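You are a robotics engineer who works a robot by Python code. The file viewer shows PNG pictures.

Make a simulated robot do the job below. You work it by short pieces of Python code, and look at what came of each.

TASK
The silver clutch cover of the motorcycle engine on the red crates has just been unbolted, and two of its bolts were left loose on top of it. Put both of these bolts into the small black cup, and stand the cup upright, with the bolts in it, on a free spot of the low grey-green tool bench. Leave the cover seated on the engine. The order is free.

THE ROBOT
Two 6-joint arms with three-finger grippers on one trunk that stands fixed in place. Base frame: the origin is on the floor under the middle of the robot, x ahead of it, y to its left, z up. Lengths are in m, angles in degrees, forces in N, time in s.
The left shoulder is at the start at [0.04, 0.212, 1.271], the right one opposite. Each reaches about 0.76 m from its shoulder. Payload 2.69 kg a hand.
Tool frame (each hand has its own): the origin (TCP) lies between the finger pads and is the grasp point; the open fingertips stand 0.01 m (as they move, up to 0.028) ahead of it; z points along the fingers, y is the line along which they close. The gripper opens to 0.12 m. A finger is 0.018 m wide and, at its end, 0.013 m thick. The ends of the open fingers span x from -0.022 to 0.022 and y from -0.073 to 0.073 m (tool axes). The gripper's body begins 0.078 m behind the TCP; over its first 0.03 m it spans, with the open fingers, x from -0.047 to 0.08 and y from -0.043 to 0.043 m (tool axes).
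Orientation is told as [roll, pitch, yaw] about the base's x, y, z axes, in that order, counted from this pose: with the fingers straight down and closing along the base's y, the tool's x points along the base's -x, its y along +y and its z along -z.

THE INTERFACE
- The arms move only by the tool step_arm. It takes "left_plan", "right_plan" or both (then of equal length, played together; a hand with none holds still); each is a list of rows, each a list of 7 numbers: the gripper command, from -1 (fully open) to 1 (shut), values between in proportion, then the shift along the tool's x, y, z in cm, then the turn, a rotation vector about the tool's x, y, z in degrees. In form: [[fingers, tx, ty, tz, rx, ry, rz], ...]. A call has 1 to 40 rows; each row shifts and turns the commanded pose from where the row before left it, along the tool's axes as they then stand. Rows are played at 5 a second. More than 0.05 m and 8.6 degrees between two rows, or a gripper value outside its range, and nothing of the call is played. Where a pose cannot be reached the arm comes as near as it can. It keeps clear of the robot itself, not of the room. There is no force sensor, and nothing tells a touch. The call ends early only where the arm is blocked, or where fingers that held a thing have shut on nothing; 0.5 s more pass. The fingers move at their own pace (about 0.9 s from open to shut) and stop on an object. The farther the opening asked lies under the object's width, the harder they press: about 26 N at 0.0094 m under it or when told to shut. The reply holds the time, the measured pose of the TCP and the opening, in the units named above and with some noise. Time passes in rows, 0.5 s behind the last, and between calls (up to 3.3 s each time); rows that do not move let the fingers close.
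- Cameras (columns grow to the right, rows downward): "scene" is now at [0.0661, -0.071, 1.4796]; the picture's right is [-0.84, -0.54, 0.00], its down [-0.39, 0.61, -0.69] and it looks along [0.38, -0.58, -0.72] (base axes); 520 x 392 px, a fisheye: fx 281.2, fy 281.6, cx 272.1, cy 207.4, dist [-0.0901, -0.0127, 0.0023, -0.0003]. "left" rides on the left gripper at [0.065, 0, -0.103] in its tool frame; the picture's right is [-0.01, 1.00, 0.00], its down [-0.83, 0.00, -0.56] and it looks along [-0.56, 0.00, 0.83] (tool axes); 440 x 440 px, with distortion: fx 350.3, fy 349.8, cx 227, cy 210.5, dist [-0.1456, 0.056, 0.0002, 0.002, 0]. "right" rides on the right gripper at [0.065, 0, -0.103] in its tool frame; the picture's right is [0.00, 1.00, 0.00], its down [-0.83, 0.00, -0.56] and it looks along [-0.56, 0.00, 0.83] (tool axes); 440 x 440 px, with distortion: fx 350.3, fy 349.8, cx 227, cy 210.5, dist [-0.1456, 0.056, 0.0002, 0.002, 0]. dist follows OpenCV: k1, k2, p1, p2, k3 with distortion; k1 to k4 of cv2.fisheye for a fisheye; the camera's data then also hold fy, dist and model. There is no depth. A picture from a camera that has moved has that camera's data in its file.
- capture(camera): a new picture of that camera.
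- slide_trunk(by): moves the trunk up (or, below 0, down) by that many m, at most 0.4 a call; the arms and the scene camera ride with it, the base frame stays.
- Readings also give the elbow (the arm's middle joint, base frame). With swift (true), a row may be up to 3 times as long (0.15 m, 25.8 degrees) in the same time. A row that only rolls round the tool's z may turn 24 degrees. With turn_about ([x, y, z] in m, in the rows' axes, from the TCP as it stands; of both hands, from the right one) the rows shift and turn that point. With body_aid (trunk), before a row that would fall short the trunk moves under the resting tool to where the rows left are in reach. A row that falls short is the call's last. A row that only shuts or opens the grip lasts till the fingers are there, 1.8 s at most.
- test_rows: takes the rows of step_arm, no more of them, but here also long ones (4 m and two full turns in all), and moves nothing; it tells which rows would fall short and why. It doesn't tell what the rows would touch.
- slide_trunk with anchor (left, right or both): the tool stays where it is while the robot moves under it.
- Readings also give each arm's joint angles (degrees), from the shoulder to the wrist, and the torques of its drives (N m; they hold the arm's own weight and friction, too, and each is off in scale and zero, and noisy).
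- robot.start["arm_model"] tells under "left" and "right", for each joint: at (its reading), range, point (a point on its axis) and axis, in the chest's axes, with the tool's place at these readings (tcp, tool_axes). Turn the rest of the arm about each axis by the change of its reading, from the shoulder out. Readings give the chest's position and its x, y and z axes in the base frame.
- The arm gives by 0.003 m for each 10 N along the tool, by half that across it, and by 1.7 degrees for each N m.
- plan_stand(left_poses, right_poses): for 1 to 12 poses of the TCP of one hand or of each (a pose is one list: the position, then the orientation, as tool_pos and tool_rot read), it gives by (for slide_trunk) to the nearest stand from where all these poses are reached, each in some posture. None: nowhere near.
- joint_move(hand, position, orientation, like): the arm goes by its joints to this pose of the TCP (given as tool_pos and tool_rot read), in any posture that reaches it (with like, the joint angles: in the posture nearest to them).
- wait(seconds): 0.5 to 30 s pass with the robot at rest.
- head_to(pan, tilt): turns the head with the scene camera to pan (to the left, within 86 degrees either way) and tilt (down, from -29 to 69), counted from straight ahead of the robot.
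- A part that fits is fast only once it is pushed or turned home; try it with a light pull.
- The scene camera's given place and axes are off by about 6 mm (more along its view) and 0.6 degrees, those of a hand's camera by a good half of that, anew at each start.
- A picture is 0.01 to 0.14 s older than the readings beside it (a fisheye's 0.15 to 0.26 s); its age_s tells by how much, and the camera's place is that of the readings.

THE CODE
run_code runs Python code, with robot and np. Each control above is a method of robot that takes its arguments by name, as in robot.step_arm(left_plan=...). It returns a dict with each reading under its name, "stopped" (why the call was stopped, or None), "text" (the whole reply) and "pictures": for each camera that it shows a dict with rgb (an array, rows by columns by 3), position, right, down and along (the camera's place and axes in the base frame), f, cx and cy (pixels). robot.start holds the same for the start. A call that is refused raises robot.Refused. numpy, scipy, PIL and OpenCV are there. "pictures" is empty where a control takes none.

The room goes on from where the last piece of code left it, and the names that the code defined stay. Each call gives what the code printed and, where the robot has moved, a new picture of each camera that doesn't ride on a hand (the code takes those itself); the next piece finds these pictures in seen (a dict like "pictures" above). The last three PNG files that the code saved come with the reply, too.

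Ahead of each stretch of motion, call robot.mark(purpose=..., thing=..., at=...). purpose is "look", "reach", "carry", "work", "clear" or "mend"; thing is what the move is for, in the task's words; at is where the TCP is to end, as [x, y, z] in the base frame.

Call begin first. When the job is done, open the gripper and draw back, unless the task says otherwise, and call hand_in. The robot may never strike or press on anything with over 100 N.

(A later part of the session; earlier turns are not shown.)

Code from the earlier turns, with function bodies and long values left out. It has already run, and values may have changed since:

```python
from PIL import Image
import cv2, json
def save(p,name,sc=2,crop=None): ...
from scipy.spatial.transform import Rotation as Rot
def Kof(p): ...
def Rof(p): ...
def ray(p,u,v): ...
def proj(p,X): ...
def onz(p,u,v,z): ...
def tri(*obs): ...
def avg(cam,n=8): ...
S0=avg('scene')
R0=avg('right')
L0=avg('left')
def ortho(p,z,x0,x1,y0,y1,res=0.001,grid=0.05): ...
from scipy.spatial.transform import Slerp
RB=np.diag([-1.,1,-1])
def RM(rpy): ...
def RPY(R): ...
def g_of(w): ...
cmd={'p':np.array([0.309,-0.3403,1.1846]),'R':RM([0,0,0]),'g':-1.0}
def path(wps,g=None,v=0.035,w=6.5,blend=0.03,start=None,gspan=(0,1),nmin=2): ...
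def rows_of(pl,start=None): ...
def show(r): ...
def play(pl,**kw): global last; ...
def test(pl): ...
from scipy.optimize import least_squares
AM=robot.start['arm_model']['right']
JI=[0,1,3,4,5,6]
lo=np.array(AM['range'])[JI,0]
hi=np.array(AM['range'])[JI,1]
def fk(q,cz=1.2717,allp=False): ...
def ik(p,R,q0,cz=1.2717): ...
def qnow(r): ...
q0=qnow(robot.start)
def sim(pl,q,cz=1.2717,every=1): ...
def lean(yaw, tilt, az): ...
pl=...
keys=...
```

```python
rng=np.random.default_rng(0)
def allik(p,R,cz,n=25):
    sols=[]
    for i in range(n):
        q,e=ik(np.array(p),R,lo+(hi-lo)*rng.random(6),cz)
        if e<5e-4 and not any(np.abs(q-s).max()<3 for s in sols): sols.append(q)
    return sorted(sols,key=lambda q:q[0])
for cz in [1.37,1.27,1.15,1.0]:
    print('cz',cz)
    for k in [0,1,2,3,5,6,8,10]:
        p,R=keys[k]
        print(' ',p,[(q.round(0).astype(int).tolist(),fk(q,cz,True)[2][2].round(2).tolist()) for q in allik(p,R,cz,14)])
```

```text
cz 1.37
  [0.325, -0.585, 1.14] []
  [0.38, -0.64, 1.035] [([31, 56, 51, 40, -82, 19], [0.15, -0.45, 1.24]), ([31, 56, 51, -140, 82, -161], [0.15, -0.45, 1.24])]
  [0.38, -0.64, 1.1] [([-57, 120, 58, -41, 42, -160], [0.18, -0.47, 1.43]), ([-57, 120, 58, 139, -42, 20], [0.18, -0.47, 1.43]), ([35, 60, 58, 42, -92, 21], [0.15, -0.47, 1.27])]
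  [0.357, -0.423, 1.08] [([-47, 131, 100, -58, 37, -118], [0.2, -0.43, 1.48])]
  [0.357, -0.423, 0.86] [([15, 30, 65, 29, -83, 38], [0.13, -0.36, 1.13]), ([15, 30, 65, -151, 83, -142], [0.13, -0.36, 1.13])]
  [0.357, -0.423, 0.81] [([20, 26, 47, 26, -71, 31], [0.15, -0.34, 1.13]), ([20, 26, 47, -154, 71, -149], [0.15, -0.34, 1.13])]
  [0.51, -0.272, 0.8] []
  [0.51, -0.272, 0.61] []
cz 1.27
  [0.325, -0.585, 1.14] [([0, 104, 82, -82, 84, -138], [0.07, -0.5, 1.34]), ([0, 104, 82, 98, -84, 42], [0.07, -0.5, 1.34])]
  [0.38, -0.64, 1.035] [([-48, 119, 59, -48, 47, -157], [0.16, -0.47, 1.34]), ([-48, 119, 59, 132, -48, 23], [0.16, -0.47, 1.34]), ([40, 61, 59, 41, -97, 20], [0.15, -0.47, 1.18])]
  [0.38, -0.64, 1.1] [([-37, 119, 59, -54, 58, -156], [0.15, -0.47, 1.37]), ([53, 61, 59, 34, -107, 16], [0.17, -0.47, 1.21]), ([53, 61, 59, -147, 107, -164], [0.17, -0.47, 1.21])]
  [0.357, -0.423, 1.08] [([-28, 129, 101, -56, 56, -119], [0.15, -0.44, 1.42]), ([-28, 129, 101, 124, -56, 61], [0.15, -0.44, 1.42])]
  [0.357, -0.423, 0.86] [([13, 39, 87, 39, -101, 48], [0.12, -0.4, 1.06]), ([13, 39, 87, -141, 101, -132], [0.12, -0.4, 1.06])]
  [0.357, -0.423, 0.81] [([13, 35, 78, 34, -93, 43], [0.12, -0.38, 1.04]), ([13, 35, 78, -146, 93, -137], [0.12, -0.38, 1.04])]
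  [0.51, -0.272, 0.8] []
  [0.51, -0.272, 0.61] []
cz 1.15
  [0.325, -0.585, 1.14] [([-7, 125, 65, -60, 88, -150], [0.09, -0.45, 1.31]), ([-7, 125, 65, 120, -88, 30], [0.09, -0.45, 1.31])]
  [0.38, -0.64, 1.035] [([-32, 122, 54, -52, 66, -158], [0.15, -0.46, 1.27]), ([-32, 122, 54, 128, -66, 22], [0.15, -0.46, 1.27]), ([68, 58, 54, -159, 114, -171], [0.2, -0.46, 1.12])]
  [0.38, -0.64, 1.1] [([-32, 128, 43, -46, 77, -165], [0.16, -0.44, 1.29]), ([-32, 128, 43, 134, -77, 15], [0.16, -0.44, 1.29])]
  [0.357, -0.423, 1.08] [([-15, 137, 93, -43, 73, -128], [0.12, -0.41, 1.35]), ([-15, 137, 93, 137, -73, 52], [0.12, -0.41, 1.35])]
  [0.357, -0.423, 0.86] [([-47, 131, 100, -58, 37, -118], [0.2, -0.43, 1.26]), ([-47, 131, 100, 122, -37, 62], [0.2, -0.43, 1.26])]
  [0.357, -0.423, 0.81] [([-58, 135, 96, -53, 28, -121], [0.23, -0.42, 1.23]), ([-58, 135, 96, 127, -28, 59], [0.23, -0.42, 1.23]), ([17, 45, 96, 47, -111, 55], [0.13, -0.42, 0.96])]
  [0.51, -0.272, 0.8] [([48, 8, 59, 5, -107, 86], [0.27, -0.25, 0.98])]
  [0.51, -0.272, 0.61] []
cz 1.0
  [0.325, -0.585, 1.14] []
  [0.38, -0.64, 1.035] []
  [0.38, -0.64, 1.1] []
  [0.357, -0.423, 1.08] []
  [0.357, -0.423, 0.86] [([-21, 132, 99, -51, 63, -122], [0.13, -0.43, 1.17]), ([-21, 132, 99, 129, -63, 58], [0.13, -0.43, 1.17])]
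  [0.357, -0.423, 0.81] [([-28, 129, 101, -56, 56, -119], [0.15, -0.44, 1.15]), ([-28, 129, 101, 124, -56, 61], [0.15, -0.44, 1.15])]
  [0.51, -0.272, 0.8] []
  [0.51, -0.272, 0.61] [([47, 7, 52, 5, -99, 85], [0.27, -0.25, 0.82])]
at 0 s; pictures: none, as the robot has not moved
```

```python
qd=np.array([30,55,75,45,-95,30.])
pts=[[0.32,-0.60,1.12],[0.316,-0.634,1.04],[0.316,-0.634,1.1],[0.38,-0.64,1.04],[0.38,-0.64,1.1],[0.34,-0.53,1.09],[0.35,-0.45,1.06],[0.35,-0.423,0.98],[0.357,-0.423,0.86],[0.357,-0.423,0.82]]
for cz in [1.2717,1.2]:
  for tilt,az in [(20,-60),(30,-60),(25,-75),(35,-75),(30,-90)]:
    print('cz',cz,'tilt',tilt,'az',az)
    for p in pts:
        q,e=ik(np.array(p),lean(az,tilt,az),qd,cz); print('   ',p,q.round(0),round(e,3))
```

```text
cz 1.2717 tilt 20 az -60
    [0.32, -0.6, 1.12] [ 13.  90.  89.  73. -94.  57.] 0.014
    [0.316, -0.634, 1.04] [ -5.  90.  80.  75. -74.  53.] 0.016
    [0.316, -0.634, 1.1] [  9.  90.  80.  73. -87.  49.] 0.014
    [0.38, -0.64, 1.04] [ 33.  63.  68.  40. -96.  36.] 0.0
    [0.38, -0.64, 1.1] [  45.   62.   68.   35. -106.   32.] 0.0
    [0.34, -0.53, 1.09] [  5.  90. 106.  72. -90.  75.] 0.001
    [0.35, -0.45, 1.06] [  18.   64.  120.   54. -115.   80.] 0.009
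    [0.35, -0.423, 0.98] [  11.   48.  119.   34. -115.   74.] 0.003
    [0.357, -0.423, 0.86] [  4.  33. 103.  16. -96.  64.] 0.0
    [0.357, -0.423, 0.82] [  3.  30.  96.  12. -89.  62.] 0.0
cz 1.2717 tilt 30 az -60
    [0.32, -0.6, 1.12] [ 10.  90.  97.  64. -91.  65.] 0.032
    [0.316, -0.634, 1.04] [ -9.  90.  88.  63. -70.  65.] 0.034
    [0.316, -0.634, 1.1] [  6.  90.  87.  65. -83.  58.] 0.035
    [0.38, -0.64, 1.04] [ 17.  70.  82.  44. -85.  50.] 0.0
    [0.38, -0.64, 1.1] [ 28.  71.  82.  44. -95.  46.] 0.0
    [0.34, -0.53, 1.09] [  2.  90. 115.  61. -90.  84.] 0.009
    [0.35, -0.45, 1.06] [  13.   63.  127.   43. -115.   82.] 0.011
    [0.35, -0.423, 0.98] [   7.   42.  125.   18. -115.   71.] 0.004
    [0.357, -0.423, 0.86] [ -0.  28. 108.   1. -93.  64.] 0.0
    [0.357, -0.423, 0.82] [ -1.  24. 100.  -2. -84.  64.] 0.0
cz 1.2717 tilt 25 az -75
    [0.32, -0.6, 1.12] [ 11.  90.  95.  66. -96.  77.] 0.006
    [0.316, -0.634, 1.04] [ -7.  90.  87.  66. -77.  76.] 0.009
    [0.316, -0.634, 1.1] [  6.  90.  87.  66. -89.  71.] 0.009
    [0.38, -0.64, 1.04] [ 33.  59.  72.  30. -99.  52.] 0.0
    [0.38, -0.64, 1.1] [  44.   59.   72.   26. -108.   47.] 0.0
    [0.34, -0.53, 1.09] [  21.   71.  109.   51. -115.   83.] 0.002
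    [0.35, -0.45, 1.06] [  14.   66.  123.   50. -115.   95.] 0.033
    [0.35, -0.423, 0.98] [   9.   46.  119.   26. -115.   85.] 0.028
    [0.357, -0.423, 0.86] [   6.   26.  102.    2. -101.   74.] 0.0
    [0.357, -0.423, 0.82] [  5.  23.  94.  -1. -93.  74.] 0.0
cz 1.2717 tilt 35 az -75
    [0.32, -0.6, 1.12] [  7.  90. 104.  57. -96.  85.] 0.014
    [0.316, -0.634, 1.04] [-12.  90.  95.  53. -77.  89.] 0.016
    [0.316, -0.634, 1.1] [  2.  90.  95.  56. -88.  80.] 0.02
    [0.38, -0.64, 1.04] [ 24.  61.  83.  26. -95.  61.] 0.0
    [0.38, -0.64, 1.1] [  33.   62.   84.   26. -103.   56.] 0.0
    [0.34, -0.53, 1.09] [  16.   70.  117.   41. -115.   86.] 0.004
    [0.35, -0.45, 1.06] [   9.   65.  128.   39. -115.   96.] 0.043
    [0.35, -0.423, 0.98] [   9.   29.  120.   -6. -115.   70.] 0.028
    [0.357, -0.423, 0.86] [  4.  19. 103. -14. -97.  72.] 0.0
    [0.357, -0.423, 0.82] [  3.  17.  95. -17. -89.  74.] 0.0
cz 1.2717 tilt 30 az -90
    [0.32, -0.6, 1.12] [  23.   75.   98.   45. -115.   84.] 0.004
    [0.316, -0.634, 1.04] [  9.  75.  89.  45. -98.  85.] 0.0
    [0.316, -0.634, 1.1] [  20.   76.   90.   45. -107.   80.] 0.0
    [0.38, -0.64, 1.04] [  38.   53.   71.   14. -103.   63.] 0.0
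    [0.38, -0.64, 1.1] [  47.   53.   71.   11. -111.   57.] 0.0
    [0.34, -0.53, 1.09] [  16.   73.  111.   49. -115.   99.] 0.029
    [0.35, -0.45, 1.06] [   9.   70.  124.   50. -115.  111.] 0.063
    [0.35, -0.423, 0.98] [  13.   32.  110.    2. -115.   84.] 0.056
    [0.357, -0.423, 0.86] [  11.   20.   96.  -11. -106.   83.] 0.0
    [0.357, -0.423, 0.82] [ 10.  18.  88. -13. -97.  85.] 0.0
cz 1.2 tilt 20 az -60
    [0.32, -0.6, 1.12] [  38.   82.   89.   62. -115.   49.] 0.003
    [0.316, -0.634, 1.04] [ 11.  90.  80.  73. -89.  49.] 0.013
    [0.316, -0.634, 1.1] [  32.   84.   81.   63. -107.   43.] 0.0
    [0.38, -0.64, 1.04] [  48.   62.   67.   34. -107.   30.] 0.0
    [0.38, -0.64, 1.1] [  65.   58.   62.   20. -115.   21.] 0.003
    [0.34, -0.53, 1.09] [  31.   79.  105.   66. -115.   66.] 0.008
    [0.35, -0.45, 1.06] [  25.   75.  121.   68. -115.   83.] 0.027
    [0.35, -0.423, 0.98] [  15.   63.  124.   54. -115.   84.] 0.02
    [0.357, -0.423, 0.86] [   8.   40.  113.   25. -109.   69.] 0.0
    [0.357, -0.423, 0.82] [   5.   37.  108.   20. -102.   66.] 0.0
cz 1.2 tilt 30 az -60
    [0.32, -0.6, 1.12] [  26.   90.   97.   65. -103.   58.] 0.014
    [0.316, -0.634, 1.04] [  8.  90.  87.  65. -86.  57.] 0.034
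    [0.316, -0.634, 1.1] [ 22.  90.  88.  64. -97.  51.] 0.021
    [0.38, -0.64, 1.04] [ 31.  70.  82.  43. -98.  44.] 0.0
    [0.38, -0.64, 1.1] [  49.   65.   79.   33. -110.   34.] 0.0
    [0.34, -0.53, 1.09] [  21.   86.  114.   64. -106.   75.] 0.0
    [0.35, -0.45, 1.06] [  21.   75.  129.   59. -115.   86.] 0.025
    [0.35, -0.423, 0.98] [  11.   61.  131.   42. -115.   85.] 0.024
    [0.357, -0.423, 0.86] [   4.   35.  118.    9. -107.   66.] 0.0
    [0.357, -0.423, 0.82] [  1.  31. 113.   4. -99.  65.] 0.0
cz 1.2 tilt 25 az -75
    [0.32, -0.6, 1.12] [  33.   83.   95.   58. -115.   67.] 0.01
    [0.316, -0.634, 1.04] [  9.  90.  87.  66. -92.  70.] 0.008
    [0.316, -0.634, 1.1] [  35.   79.   86.   51. -113.   58.] 0.0
    [0.38, -0.64, 1.04] [  47.   59.   72.   25. -109.   46.] 0.0
    [0.38, -0.64, 1.1] [  62.   55.   66.   13. -115.   35.] 0.006
    [0.34, -0.53, 1.09] [  26.   81.  110.   63. -115.   84.] 0.022
    [0.35, -0.45, 1.06] [  21.   78.  125.   65. -115.  100.] 0.047
    [0.35, -0.423, 0.98] [  12.   65.  127.   50. -115.   99.] 0.044
    [0.357, -0.423, 0.86] [  11.   32.  112.    9. -115.   75.] 0.003
    [0.357, -0.423, 0.82] [   8.   29.  107.    5. -108.   74.] 0.0
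cz 1.2 tilt 35 az -75
    [0.32, -0.6, 1.12] [  25.   87.  103.   55. -110.   74.] 0.0
    [0.316, -0.634, 1.04] [  5.  90.  95.  56. -90.  79.] 0.019
    [0.316, -0.634, 1.1] [  18.   90.   95.   57. -100.   72.] 0.009
    [0.38, -0.64, 1.04] [  35.   62.   84.   25. -105.   55.] 0.0
    [0.38, -0.64, 1.1] [  50.   59.   81.   17. -114.   44.] 0.0
    [0.34, -0.53, 1.09] [  22.   81.  117.   54. -115.   88.] 0.02
    [0.35, -0.45, 1.06] [  16.   79.  131.   57. -115.  102.] 0.053
    [0.35, -0.423, 0.98] [   6.   64.  132.   38. -115.   98.] 0.057
    [0.357, -0.423, 0.86] [   9.   24.  114.  -11. -113.   68.] 0.0
    [0.357, -0.423, 0.82] [   6.   21.  108.  -13. -104.   70.] 0.0
cz 1.2 tilt 30 az -90
    [0.32, -0.6, 1.12] [  26.   86.  100.   57. -115.   85.] 0.027
    [0.316, -0.634, 1.04] [  23.   76.   90.   44. -110.   78.] 0.0
    [0.316, -0.634, 1.1] [  31.   79.   91.   45. -115.   74.] 0.014
    [0.38, -0.64, 1.04] [  50.   53.   71.    9. -112.   56.] 0.0
    [0.38, -0.64, 1.1] [  65.   50.   63.   -2. -115.   45.] 0.009
    [0.34, -0.53, 1.09] [  20.   85.  113.   62. -115.  101.] 0.045
    [0.35, -0.45, 1.06] [  16.   82.  127.   65. -115.  116.] 0.073
    [0.35, -0.423, 0.98] [   8.   68.  128.   50. -115.  114.] 0.075
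    [0.357, -0.423, 0.86] [  14.   24.  104.   -8. -115.   80.] 0.019
    [0.357, -0.423, 0.82] [  13.   22.  101.  -10. -112.   82.] 0.0
at 0 s; pictures: none, as the robot has not moved
```

```python
tgt=[0.33,-0.575,1.145]
pl=path([(tgt,lean(-65,7,-65))],g=g_of(0.07))
sim(pl,q0,every=3)
robot.mark(purpose='reach',thing='bolts on the clutch cover',at=tgt)
r=play(pl)
R1=avg('right');S1=avg('scene')
save(R1,'a.png',2.4)
```

```text
0 [ 0.31   -0.3513  1.1827] [ -6. 139. 117. 133. -64.  22.] 0.0 elbow [ 0.091 -0.404  1.489]
3 [ 0.3146 -0.4029  1.174 ] [ -4. 127. 111. 122. -73.  35.] 0.0 elbow [ 0.079 -0.446  1.446]
6 [ 0.3205 -0.4689  1.1629] [ -2. 116. 101. 112. -81.  46.] 0.0 elbow [ 0.072 -0.475  1.399]
9 [ 0.3262 -0.5321  1.1522] [ -5. 112.  89. 107. -83.  53.] 0.0 elbow [ 0.076 -0.484  1.379]
12 [ 0.33  -0.575  1.145] [-11. 113.  79. 109. -80.  55.] 0.0 elbow [ 0.089 -0.482  1.379]
{'t': 3.1, 'stopped': None, 'right_tool_pos': [0.3306, -0.5747, 1.1445], 'right_tool_rot': [0.1, -6.9, -64.8], 'right_grip_width': 0.0699, 'right_joint angles': [-11.1, 113.3, 0.0, 78.3, 109.3, -79.6, 54.8], 'right_joint torques': [7.96, 18.58, -0.19, -1.46, -0.17, 0.15, 0.02], 'right_elbow': [0.0902, -0.4818, 1.3804], 'chest position': [0.0002, 0.0, 1.2717]}
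cmd [ 0.33  -0.575  1.145] [  0.  -7. -65.]
at 3 s; pictures: scene, a.png
```

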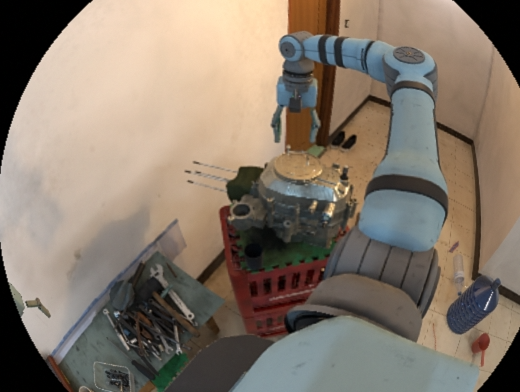

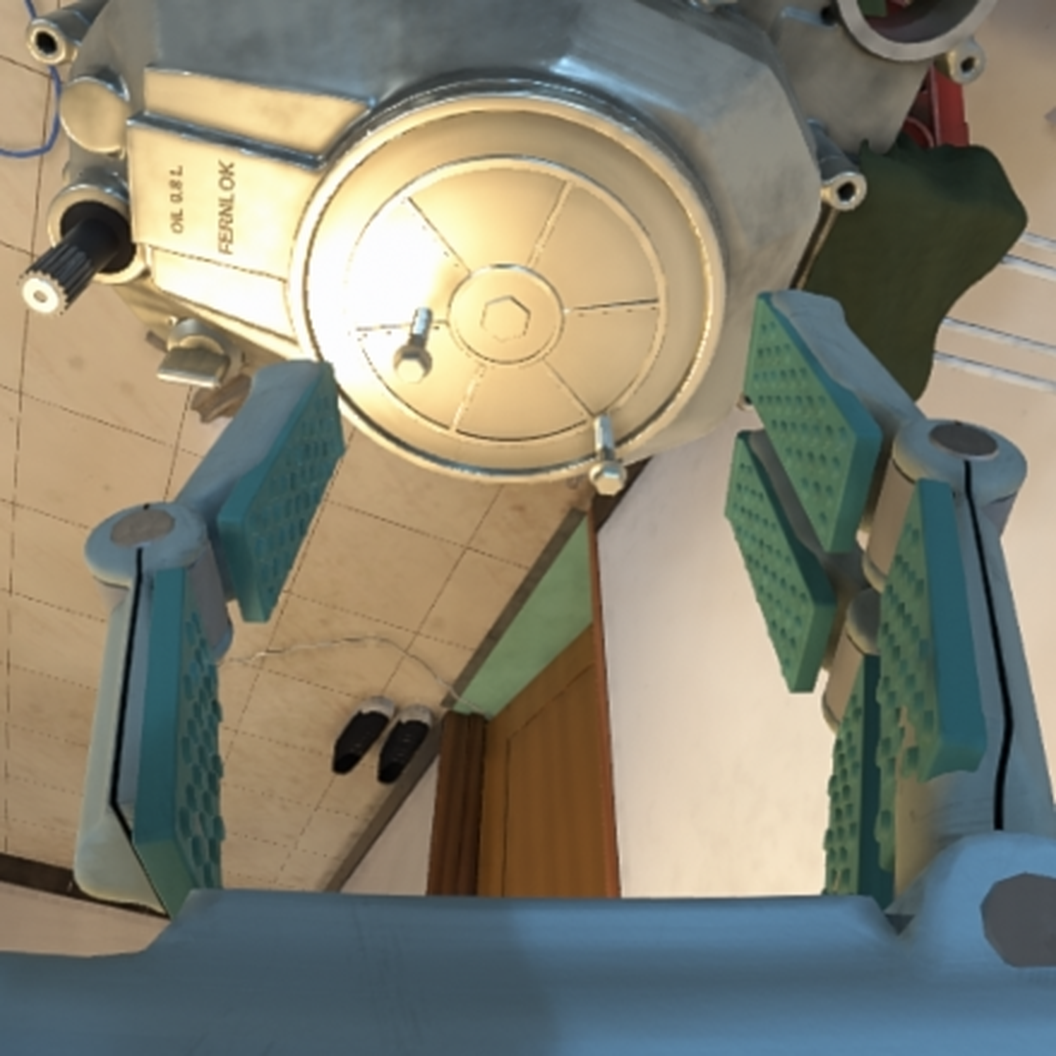

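```python
save(R1,'a.png',8,(150,110,280,220))
save(S1,'b.png',14,(265,135,335,195))
def u(x,y,sc,ox=0,oy=0): return ox+x/sc-.5, oy+y/sc-.5
print('head far',tri((S0,*u(329,160,14,265,135)),(R1,*u(608,478,2.4))))
print('foot far',tri((S0,*u(327,285,14,265,135)),(R1,*u(602,421,2.4))))
print('head near',tri((S0,*u(595,290,14,265,135)),(R1,*u(411,366,2.4))))
print('foot near',tri((S0,*u(592,420,14,265,135)),(R1,*u(423,314,2.4))))
print('disc',tri((S0,*u(465,440,14,265,135)),(R1,*u(506,316,2.4))))
print('ear',tri((R0,*u(303,849,5,50,20)),(R1,*u(968,64,2.4))))
print('shaft',tri((S0,*u(917,260,7,215,130)),(R1,*u(42,294,2.4))))
```

```text
head far (array([ 0.3775, -0.6331,  1.0538]), [0.0004, 0.0004])
foot far (array([ 0.3786, -0.6357,  1.0215]), [0.0006, 0.0006])
head near (array([ 0.3142, -0.6227,  1.0535]), [0.0008, 0.0008])
foot near (array([ 0.3139, -0.6253,  1.021 ]), [0.0013, 0.0013])
disc (array([ 0.3387, -0.622 ,  1.0077]), [0.0008, 0.0008])
ear (array([ 0.478 , -0.4972,  0.889 ]), [0.001, 0.001])
shaft (array([ 0.2139, -0.6536,  1.0391]), [0.0021, 0.0021])
at 3 s; pictures: a.png, b.png
```

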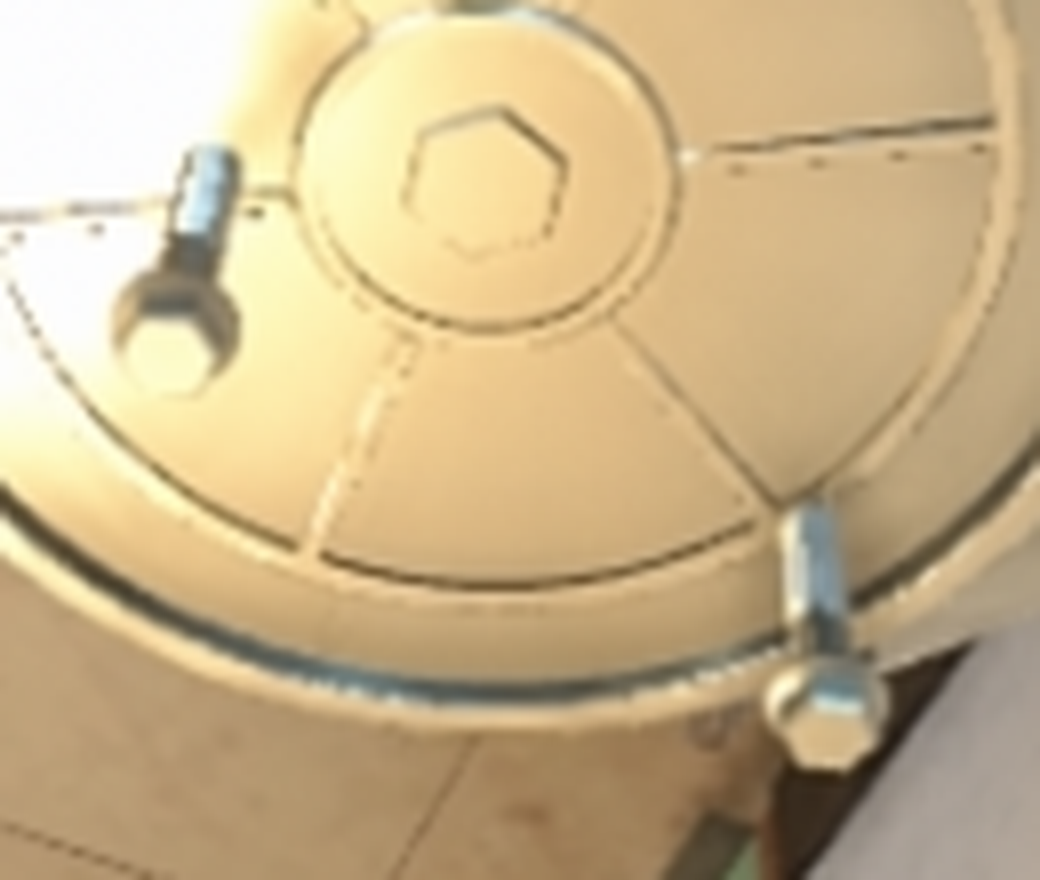

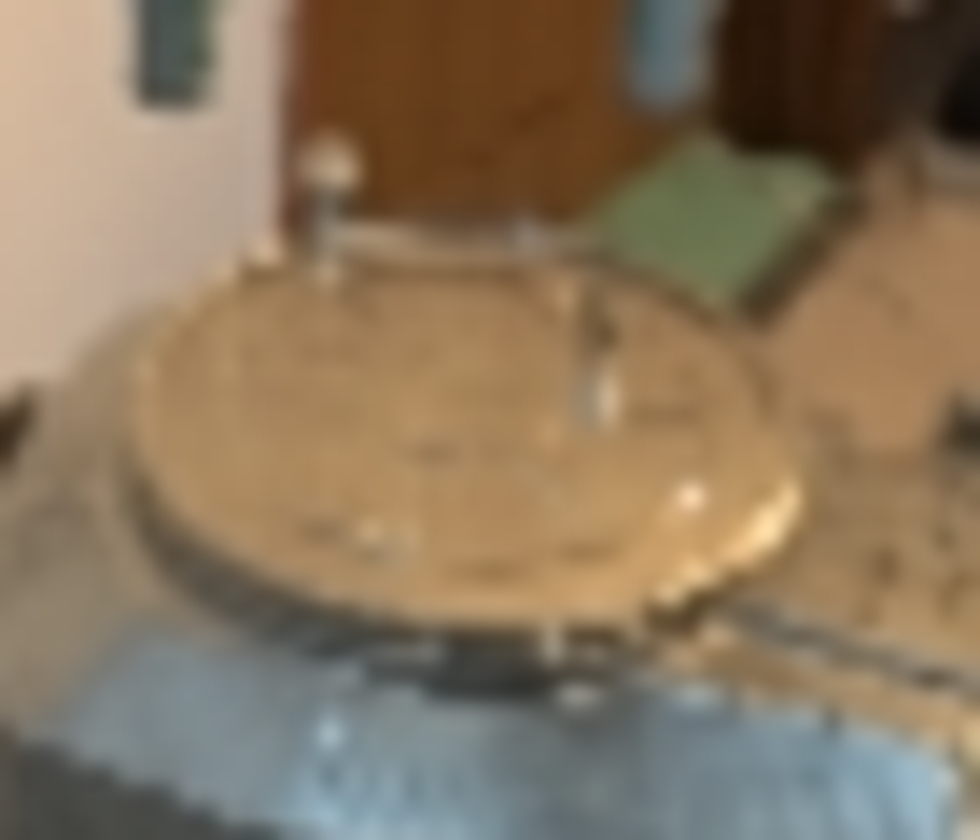

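```python
def toolcam(p,tp,tR):
    q=dict(p);q['position']=tR.T@(p['position']-tp)
    for k in ['right','down','along']: q[k]=tR.T@p[k]
    return q
TC=toolcam(R1,cmd['p'],cmd['R']);print(TC['position'],TC['right'],TC['along'])
def ony(p,uu,vv,y):
    o,d=ray(p,uu,vv);return o+d*(y-o[1])/d[1]
for nm,y,ptsx in [('single',-0.035,[(331,364),(345,446),(266,620),(243,527)]),('pairA',0.035,[(757,296),(747,372),(828,550),(864,440)]),('pairB',0.035,[(737,436),(726,508),(791,690),(815,604)])]:
    print(nm,[ony(TC,*u(a,b,2.4),y) for a,b in ptsx])
def fastik(p,zd,cz):
    # returns q2,q6 for elbow-down
    az=np.degrees(np.arctan2(zd[1],zd[0]));t=np.degrees(np.arccos(-zd[2]))
    return ik(np.array(p),lean(az,t,az),qd,cz)
for cz in [1.2717,1.33]:
  for p in [[0.314,-0.62,1.065],[0.378,-0.63,1.065],[0.35,-0.54,1.09],[0.365,-0.45,1.05],[0.357,-0.422,0.98],[0.357,-0.422,0.87]]:
    print(cz,p)
    for t in [0,8,16,24]:
        s=''
        for az in [-30,-50,-70,-90,-110]:
            q,e=ik(np.array(p),lean(az,t,az),qd,cz); s+=('  %4d/%4d/%4d'%(q[1],q[2],q[4]) if e<5e-4 else '       --      ')
        print('   ',t,s)
```

```text
[ 0.0643 -0.0001 -0.1033] [ 0.0073  1.     -0.0026] [-0.555   0.0061  0.8318]
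single [array([ 0.0076, -0.035 ,  0.0239]), array([-0.0091, -0.035 ,  0.0258]), array([-0.0061, -0.035 , -0.0242]), array([ 0.0085, -0.035 , -0.0244])]
pairA [array([0.0182, 0.035 , 0.0281]), array([0.0048, 0.035 , 0.0277]), array([ 0.0039,  0.035 , -0.0221]), array([ 0.0208,  0.035 , -0.0247])]
pairB [array([-0.008 ,  0.035 ,  0.0282]), array([-0.0237,  0.035 ,  0.0284]), array([-0.0211,  0.035 , -0.0215]), array([-0.0047,  0.035 , -0.0222])]
1.2717 [0.314, -0.62, 1.065]
    0     67/  58/-113    67/  58/-113    67/  58/-113    67/  58/-113    67/  58/-113
    8     85/  71/ -90    81/  73/ -95    76/  72/-102    71/  70/-109    67/  67/-114
    16        --             --             --          75/  80/-104       --      
    24        --             --             --          78/  88/-101       --      
1.2717 [0.378, -0.63, 1.065]
    0        --             --             --             --             --      
    8     58/  47/-106    57/  49/-107    55/  48/-108    53/  44/-108    50/  36/-107
    16     66/  63/ -97    63/  66/-101    58/  64/-106    53/  58/-109    49/  47/-110
    24     80/  75/ -77    71/  78/ -89    62/  76/-101    54/  68/-109    47/  55/-111
1.2717 [0.35, -0.54, 1.09]
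    0        --             --             --             --             --      
    8     71/  87/-111       --             --             --             --      
    16        --          79/  98/ -99       --             --             --      
    24        --             --          69/ 104/-112       --             --      
1.2717 [0.365, -0.45, 1.05]
    0        --             --             --             --             --      
    8        --             --             --             --             --      
    16     67/ 112/-104       --             --             --             --      
    24     82/ 120/ -82    59/ 120/-113       --             --             --      
1.2717 [0.357, -0.422, 0.98]
    0        --             --             --             --             --      
    8     53/ 108/-109    49/ 108/-114       --             --             --      
    16     58/ 116/ -99    49/ 115/-112       --             --             --      
    24     63/ 123/ -90    48/ 122/-110       --             --             --      
1.2717 [0.357, -0.422, 0.87]
    0     39/  88/-102    39/  88/-102    39/  88/-102    39/  88/-102    39/  88/-102
    8     42/  97/ -95    39/  96/ -98    37/  95/-102    35/  93/-105    34/  90/-108
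    16     43/ 104/ -87    38/ 103/ -95    33/ 100/-102    30/  96/-108    28/  90/-112
    24     44/ 109/ -80    35/ 108/ -92    28/ 104/-101    24/  97/-108    22/  88/-113
1.33 [0.314, -0.62, 1.065]
    0     66/  57/-103    66/  57/-103    66/  57/-103    66/  57/-103    66/  57/-103
    8     81/  70/ -82    78/  72/ -86    74/  71/ -92    70/  69/ -99    66/  66/-104
    16        --             --             --          72/  79/ -95    64/  73/-106
    24        --             --             --          73/  87/ -94    61/  78/-109
1.33 [0.378, -0.63, 1.065]
    0        --             --             --             --             --      
    8     57/  46/ -97    56/  47/ -98    54/  46/ -99    52/  42/-100    50/  34/ -99
    16     64/  62/ -88    62/  64/ -92    57/  62/ -97    53/  56/-101    48/  45/-102
    24     75/  73/ -70    68/  76/ -81    60/  74/ -92    52/  66/-100    46/  52/-103
1.33 [0.35, -0.54, 1.09]
    0     61/  77/-114    61/  77/-114    61/  77/-114    61/  77/-114    61/  77/-114
    8     71/  88/ -98    68/  88/-103    64/  87/-109    60/  85/-114       --      
    16        --          79/  98/ -87    67/  96/-105       --             --      
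    24        --             --          68/ 104/-102       --             --      
1.33 [0.365, -0.45, 1.05]
    0        --             --             --             --             --      
    8     56/ 102/-107    53/ 102/-112       --             --             --      
    16     63/ 111/ -96    54/ 110/-108       --             --             --      
    24     71/ 118/ -83    54/ 117/-105       --             --             --      
1.33 [0.357, -0.422, 0.98]
    0     44/  95/-109    44/  95/-109    44/  95/-109    44/  95/-109    44/  95/-109
    8     47/ 103/-102    44/ 103/-106    42/ 102/-110    39/  99/-114       --      
    16     50/ 111/ -93    44/ 110/-103    38/ 107/-111       --             --      
    24     52/ 117/ -86    41/ 116/-101    33/ 111/-111       --             --      
1.33 [0.357, -0.422, 0.87]
    0     34/  77/ -92    34/  77/ -92    34/  77/ -92    34/  77/ -92    34/  77/ -92
    8     35/  87/ -86    33/  86/ -89    32/  85/ -92    30/  82/ -94    29/  79/ -97
    16     36/  94/ -79    32/  93/ -85    28/  90/ -91    26/  85/ -96    24/  79/-100
    24     35/  99/ -71    29/  98/ -80    24/  93/ -89    21/  86/ -96    19/  77/-101
at 3 s; pictures: none, as the robot has not moved
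```

```python
q1=qnow(last)
for pg,R in [([0.311,-0.612,1.115],lean(-78,8,-78)),([0.311,-0.612,1.115],lean(-70,8,-70))]:
    q2,e=ik(np.array(pg),R,qd);print(q2,e)
    for s in np.linspace(0,1,9):
        p,Q=fk(q1+(q2-q1)*s);print(round(s,2),p,RPY(Q).round(1))
```

```text
[  34.4431   75.0444   74.8024   58.3407 -115.       57.5622] 0.001978550358247463
0.0 [ 0.3306 -0.5745  1.1469] [  0.1  -6.9 -64.8]
0.12 [ 0.3173 -0.5902  1.1465] [  0.1  -7.7 -66.2]
0.25 [ 0.3065 -0.6029  1.1434] [  0.1  -8.3 -67.8]
0.38 [ 0.2987 -0.6124  1.1384] [  0.1  -8.7 -69.5]
0.5 [ 0.2941 -0.6188  1.1322] [  0.2  -8.9 -71.2]
0.62 [ 0.2931 -0.6218  1.1258] [  0.2  -8.9 -72.9]
0.75 [ 0.2956 -0.6217  1.1201] [  0.2  -8.8 -74.7]
0.88 [ 0.3013 -0.6183  1.1159] [  0.2  -8.5 -76.4]
1.0 [ 0.3099 -0.6118  1.1142] [  0.2  -8.1 -78. ]
[  33.8733   75.7391   74.6709   59.8368 -113.9289   49.8715] 7.16783883441913e-11
0.0 [ 0.3306 -0.5745  1.1469] [  0.1  -6.9 -64.8]
0.12 [ 0.3179 -0.5898  1.1467] [  0.1  -7.7 -65.3]
0.25 [ 0.3075 -0.6022  1.1439] [  0.1  -8.3 -65.9]
0.38 [ 0.2999 -0.6116  1.1391] [  0.1  -8.7 -66.6]
0.5 [ 0.2956 -0.6179  1.1332] [  0.   -8.8 -67.3]
0.62 [ 0.2946 -0.6211  1.1269] [  0.   -8.9 -68. ]
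0.75 [ 0.297  -0.6211  1.1213] [  0.   -8.7 -68.7]
0.88 [ 0.3026 -0.6181  1.117 ] [  0.   -8.4 -69.4]
1.0 [ 0.311 -0.612  1.115] [  0.  -8. -70.]
at 3 s; pictures: none, as the robot has not moved
```

```python
pg=[0.3115,-0.613,1.118];Rg=lean(-75,8,-75)
robot.mark(purpose='reach',thing='first bolt on the clutch cover',at=pg)
r=robot.slide_trunk(by=0.06,anchor='right');show(r);last=r
cz=r['chest position'][2]
q1=qnow(r);q2,e=ik(np.array(pg),Rg,qd,cz);print(q2,e)
zs=[fk(q1+(q2-q1)*s,cz)[0] for s in np.linspace(0,1,9)];print(np.array(zs))
if e<1e-3 and min(z[2] for z in zs)>1.11 and not r['stopped']:
    like=[q2[0],q2[1],0,*q2[2:]]
    r=robot.joint_move(hand='right',position=pg,orientation=list(map(float,RPY(Rg))),like=list(map(float,like)));show(r);last=r
    cmd.update(p=np.array(pg),R=Rg)
    robot.capture(camera='right')
    R2=avg('right');S2=avg('scene');save(R2,'a.png',2.4)
```

```text
{'t': 4.8, 'stopped': None, 'right_tool_pos': [0.3311, -0.575, 1.1449], 'right_tool_rot': [0.0, -7.1, -64.7], 'right_grip_width': 0.0699, 'right_joint angles': [-15.4, 107.2, 0.0, 82.1, 102.9, -73.2, 58.6], 'right_joint torques': [8.09, 17.71, -0.1, -1.17, -0.17, 0.07, 0.05], 'right_elbow': [0.0876, -0.4931, 1.4072], 'chest position': [-0.0001, 0.0, 1.3308]}
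[  18.3115   78.163    75.5758   66.9017 -100.7785   58.8254] 4.1197169620647305e-13
[[ 0.3306 -0.5742  1.1438]
 [ 0.3236 -0.5859  1.1444]
 [ 0.3175 -0.5958  1.1432]
 [ 0.3126 -0.6038  1.1406]
 [ 0.309  -0.6098  1.1369]
 [ 0.307  -0.6137  1.1324]
 [ 0.3067 -0.6156  1.1275]
 [ 0.3082 -0.6153  1.1226]
 [ 0.3115 -0.613   1.118 ]]
{'t': 6.2, 'stopped': None, 'right_tool_pos': [0.3116, -0.6137, 1.1179], 'right_tool_rot': [0.0, -8.1, -74.7], 'right_grip_width': 0.0699, 'right_joint angles': [17.6, 78.7, 0.0, 75.9, 67.5, -100.3, 59.1], 'right_joint torques': [7.48, 18.33, -0.21, 1.34, -0.13, 0.06, 0.03], 'right_elbow': [0.0847, -0.4981, 1.2838], 'chest position': [0.0014, 0.0006, 1.3314]}
at 6 s; pictures: scene, a.png
```

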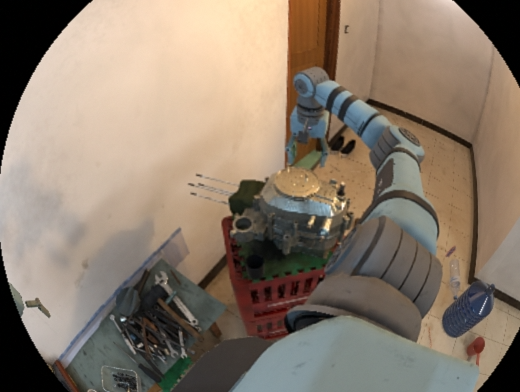

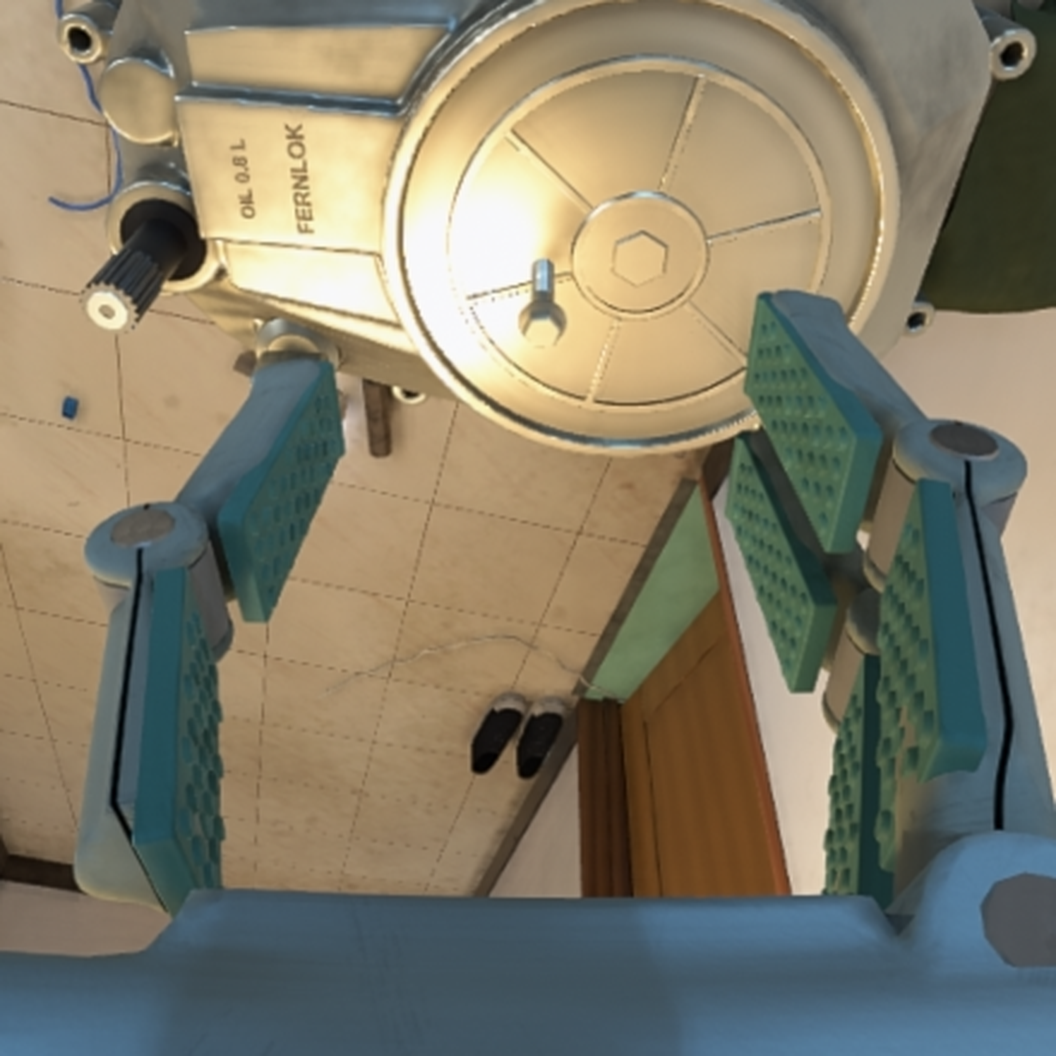

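```python
save(R2,'a.png',10,(205,80,305,170));save(R1,'b.png',10,(150,105,250,195))
print('head',tri((R1,*u(170,355,8,150,110)),(R2,*u(542,333,2.4))))
print('foot',tri((R1,*u(212,168,8,150,110)),(R2,*u(543,267,2.4))))
print('hex',tri((R1,*u(487,183,8,150,110)),(R2,*u(640,258,2.4))))
print('shaft',tri((R1,*u(41,295,2.4)),(R2,*u(108,311,2.4))))
print('hole',tri((R1,*u(846,192,2.4)),(R2,*u(1013,52,2.4))),tri((R1,*u(48,43,2.4)),(R2,*u(81,38,2.4))))
# plane sweep on the disc
for z in np.arange(1.005,1.036,0.003):
    a=ortho(R1,z,0.325,0.365,-0.65,-0.575,0.0003,0).astype(float).mean(2);b=ortho(R2,z,0.325,0.365,-0.65,-0.575,0.0003,0).astype(float).mean(2)
    a-=cv2.GaussianBlur(a,(0,0),6);b-=cv2.GaussianBlur(b,(0,0),6)
    print(round(z,3),round(np.corrcoef(a.ravel(),b.ravel())[0,1],3),np.array(cv2.phaseCorrelate(a,b)[0])*0.3)
save(S2,'c.png',9,(260,120,350,210))
```

```text
head (array([ 0.3172, -0.6363,  1.0331]), [0.0, 0.0])
foot (array([ 0.316 , -0.6309,  1.009 ]), [0.0002, 0.0002])
hex (array([ 0.3396, -0.622 ,  1.0083]), [0.0002, 0.0002])
shaft (array([ 0.2117, -0.6578,  1.0314]), [0.0003, 0.0003])
hole (array([ 0.4343, -0.5515,  0.9562]), [0.0004, 0.0004]) (array([ 0.1737, -0.6186,  0.9543]), [0.0003, 0.0003])
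1.005 0.643 [-0.3312  0.0978]
1.008 0.751 [-0.0448  0.205 ]
1.011 0.712 [0.1571 0.3687]
1.014 0.531 [0.2607 0.5102]
1.017 0.295 [0.5407 0.9136]
1.02 0.097 [0.1867 1.9613]
1.023 0.017 [ 0.3703 -1.5142]
1.026 0.036 [1.3816 1.3911]
1.029 0.103 [1.6303 1.6075]
1.032 0.158 [1.841  1.7695]
1.035 0.112 [2.0548 1.9873]
at 6 s; pictures: a.png, b.png, c.png
```

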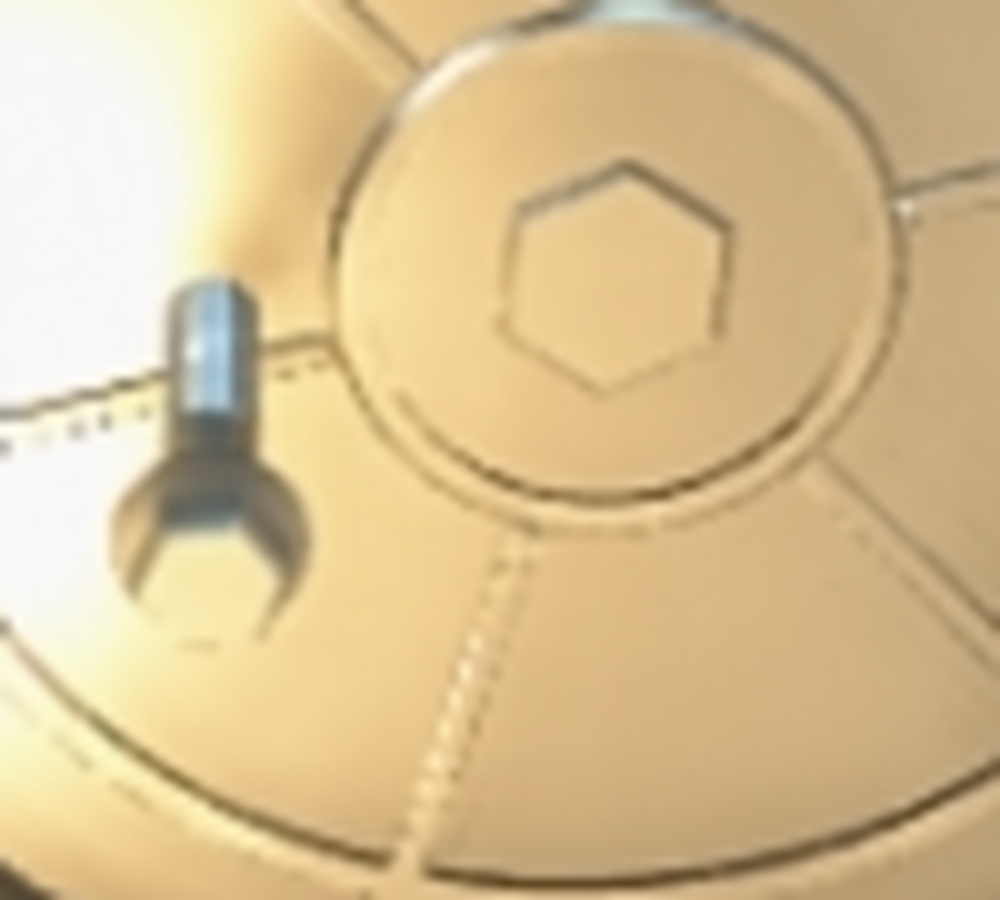

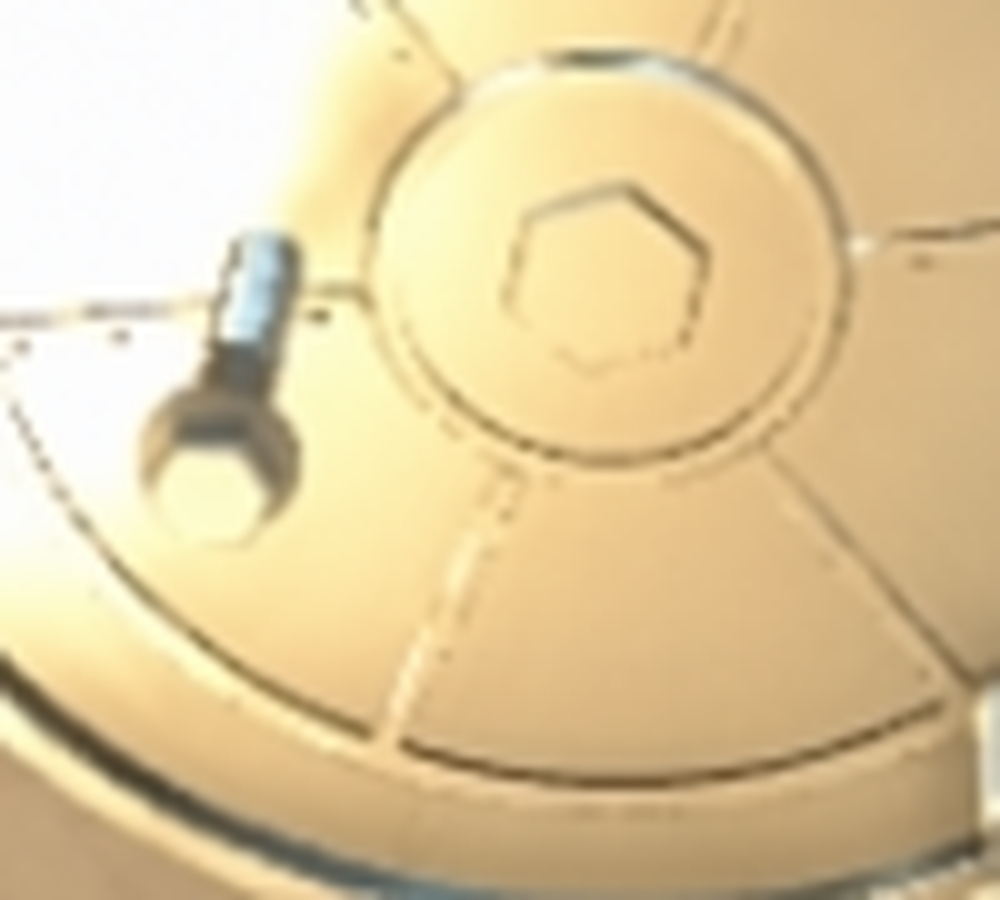

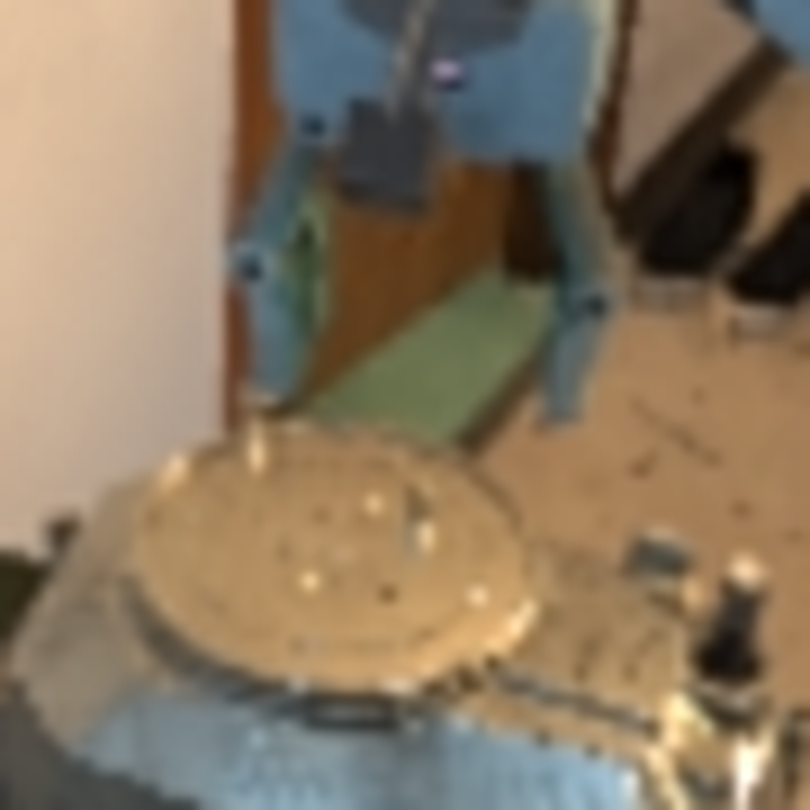

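```python
obsB=[(R2,[u(214,315,10,205,80),u(210,535,10,205,80),u(207,587,10,205,80)]),(R1,[u(262,262,10,150,105),u(220,457,10,150,105),u(212,497,10,150,105)])]
def fitbolt(obs,x0):
    def f(x):
        return np.concatenate([(proj(p,[[x[0],x[1],z] for z in x[2:]])-np.array(o)).ravel() for p,o in obs])
    s=least_squares(f,x0);return s.x,s.fun.round(1)
B1,res=fitbolt(obsB,[0.316,-0.63,1.01,1.04,1.045]);print(B1,res)
for p,w in [(R2,20.0),(R1,16.2)]:
    d=(np.array([B1[0],B1[1],B1[3]])-p['position'])@p['along'];print('flange dia',w*d/350.3)
print('far foot',onz(R1,*u(811,523,8,150,110),B1[2]),'flange',onz(R1,*u(826,704,8,150,110),B1[3]),'top',onz(R1,*u(828,737,8,150,110),B1[4]))
print('tool coords of flange',cmd['R'].T@(np.array([B1[0],B1[1],B1[3]])-cmd['p']))
# scene-camera offset from the finger tips
for S,tp,tR,ox,oy,sc in [(S2,cmd['p'],cmd['R'],260,120,9),(S1,np.array([0.33,-0.575,1.145]),lean(-65,7,-65),265,135,14)]:
    print((proj(S,[tp+tR@np.array(a) for a in [[0.009,-0.041,0.027],[0.022,0.041,0.027]]]+[[B1[0],B1[1],B1[2]],[B1[0],B1[1],B1[4]],[0.3396,-0.622,1.009]])+.5-[ox,oy])*sc)
```

```text
[ 0.3164 -0.6328  1.0056  1.0338  1.0393] [-0.1  0.4  0.1  0.2  0.3 -0.1  0.3 -0.3 -0.2 -0.3 -0.4 -0. ]
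flange dia 0.011360133398882493
flange dia 0.010918193392933338
far foot [ 0.3855 -0.6447  1.0056] flange [ 0.3859 -0.6457  1.0338] top [ 0.3856 -0.6453  1.0393]
tool coords of flange [-0.0084 -0.0004  0.0862]
[[545.5124 444.7981]
 [262.5784 418.538 ]
 [407.84   577.7734]
 [416.0981 496.9841]
 [329.5286 561.8977]]
[[646.6284 134.6007]
 [156.2454 140.3924]
 [585.7419 459.5915]
 [598.9567 321.9013]
 [457.6946 433.2624]]
at 6 s; pictures: none, as the robot has not moved
```

```python
F1=np.array([0.3162,-0.632,1.035])
tg=F1-Rg@np.array([0,0,0.0135])
pl=path([(tg,Rg)],g=g_of(0.03),v=0.015,gspan=(0,0.7));test(pl)
robot.mark(purpose='reach',thing='first bolt on the clutch cover',at=tg.tolist())
r=play(pl)
robot.capture(camera='right');R3=avg('right')
def overlay(p,pts,name,sc,crop):
    im=np.array(Image.fromarray(p['rgb']).crop(crop).resize((int((crop[2]-crop[0])*sc),int((crop[3]-crop[1])*sc)),Image.LANCZOS))
    for a in (proj(p,pts)+.5-crop[:2])*sc: cv2.circle(im,(int(a[0]),int(a[1])),3,(255,0,0),-1)
    Image.fromarray(im).save(name)
save(R3,'a.png',2)
overlay(R3,[[F1[0],F1[1],z] for z in (1.007,1.035,1.0405)],'b.png',6,(145,70,310,235))
```

```text
every row is in reach
{'t': 7.9, 'stopped': None, 'right_tool_pos': [0.3158, -0.6304, 1.0485], 'right_tool_rot': [0.2, -8.0, -75.0], 'right_grip_width': 0.0301, 'right_joint angles': [16.6, 70.5, 0.0, 67.1, 59.5, -93.0, 52.7], 'right_joint torques': [7.09, 19.82, -0.18, 2.1, -0.11, 0.16, 0.04], 'right_elbow': [0.0953, -0.4886, 1.2439], 'chest position': [-0.001, -0.0003, 1.3313]}
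cmd [ 0.3157 -0.6302  1.0484] [  0.  -8. -75.]
at 8 s; pictures: scene, a.png, b.png
```

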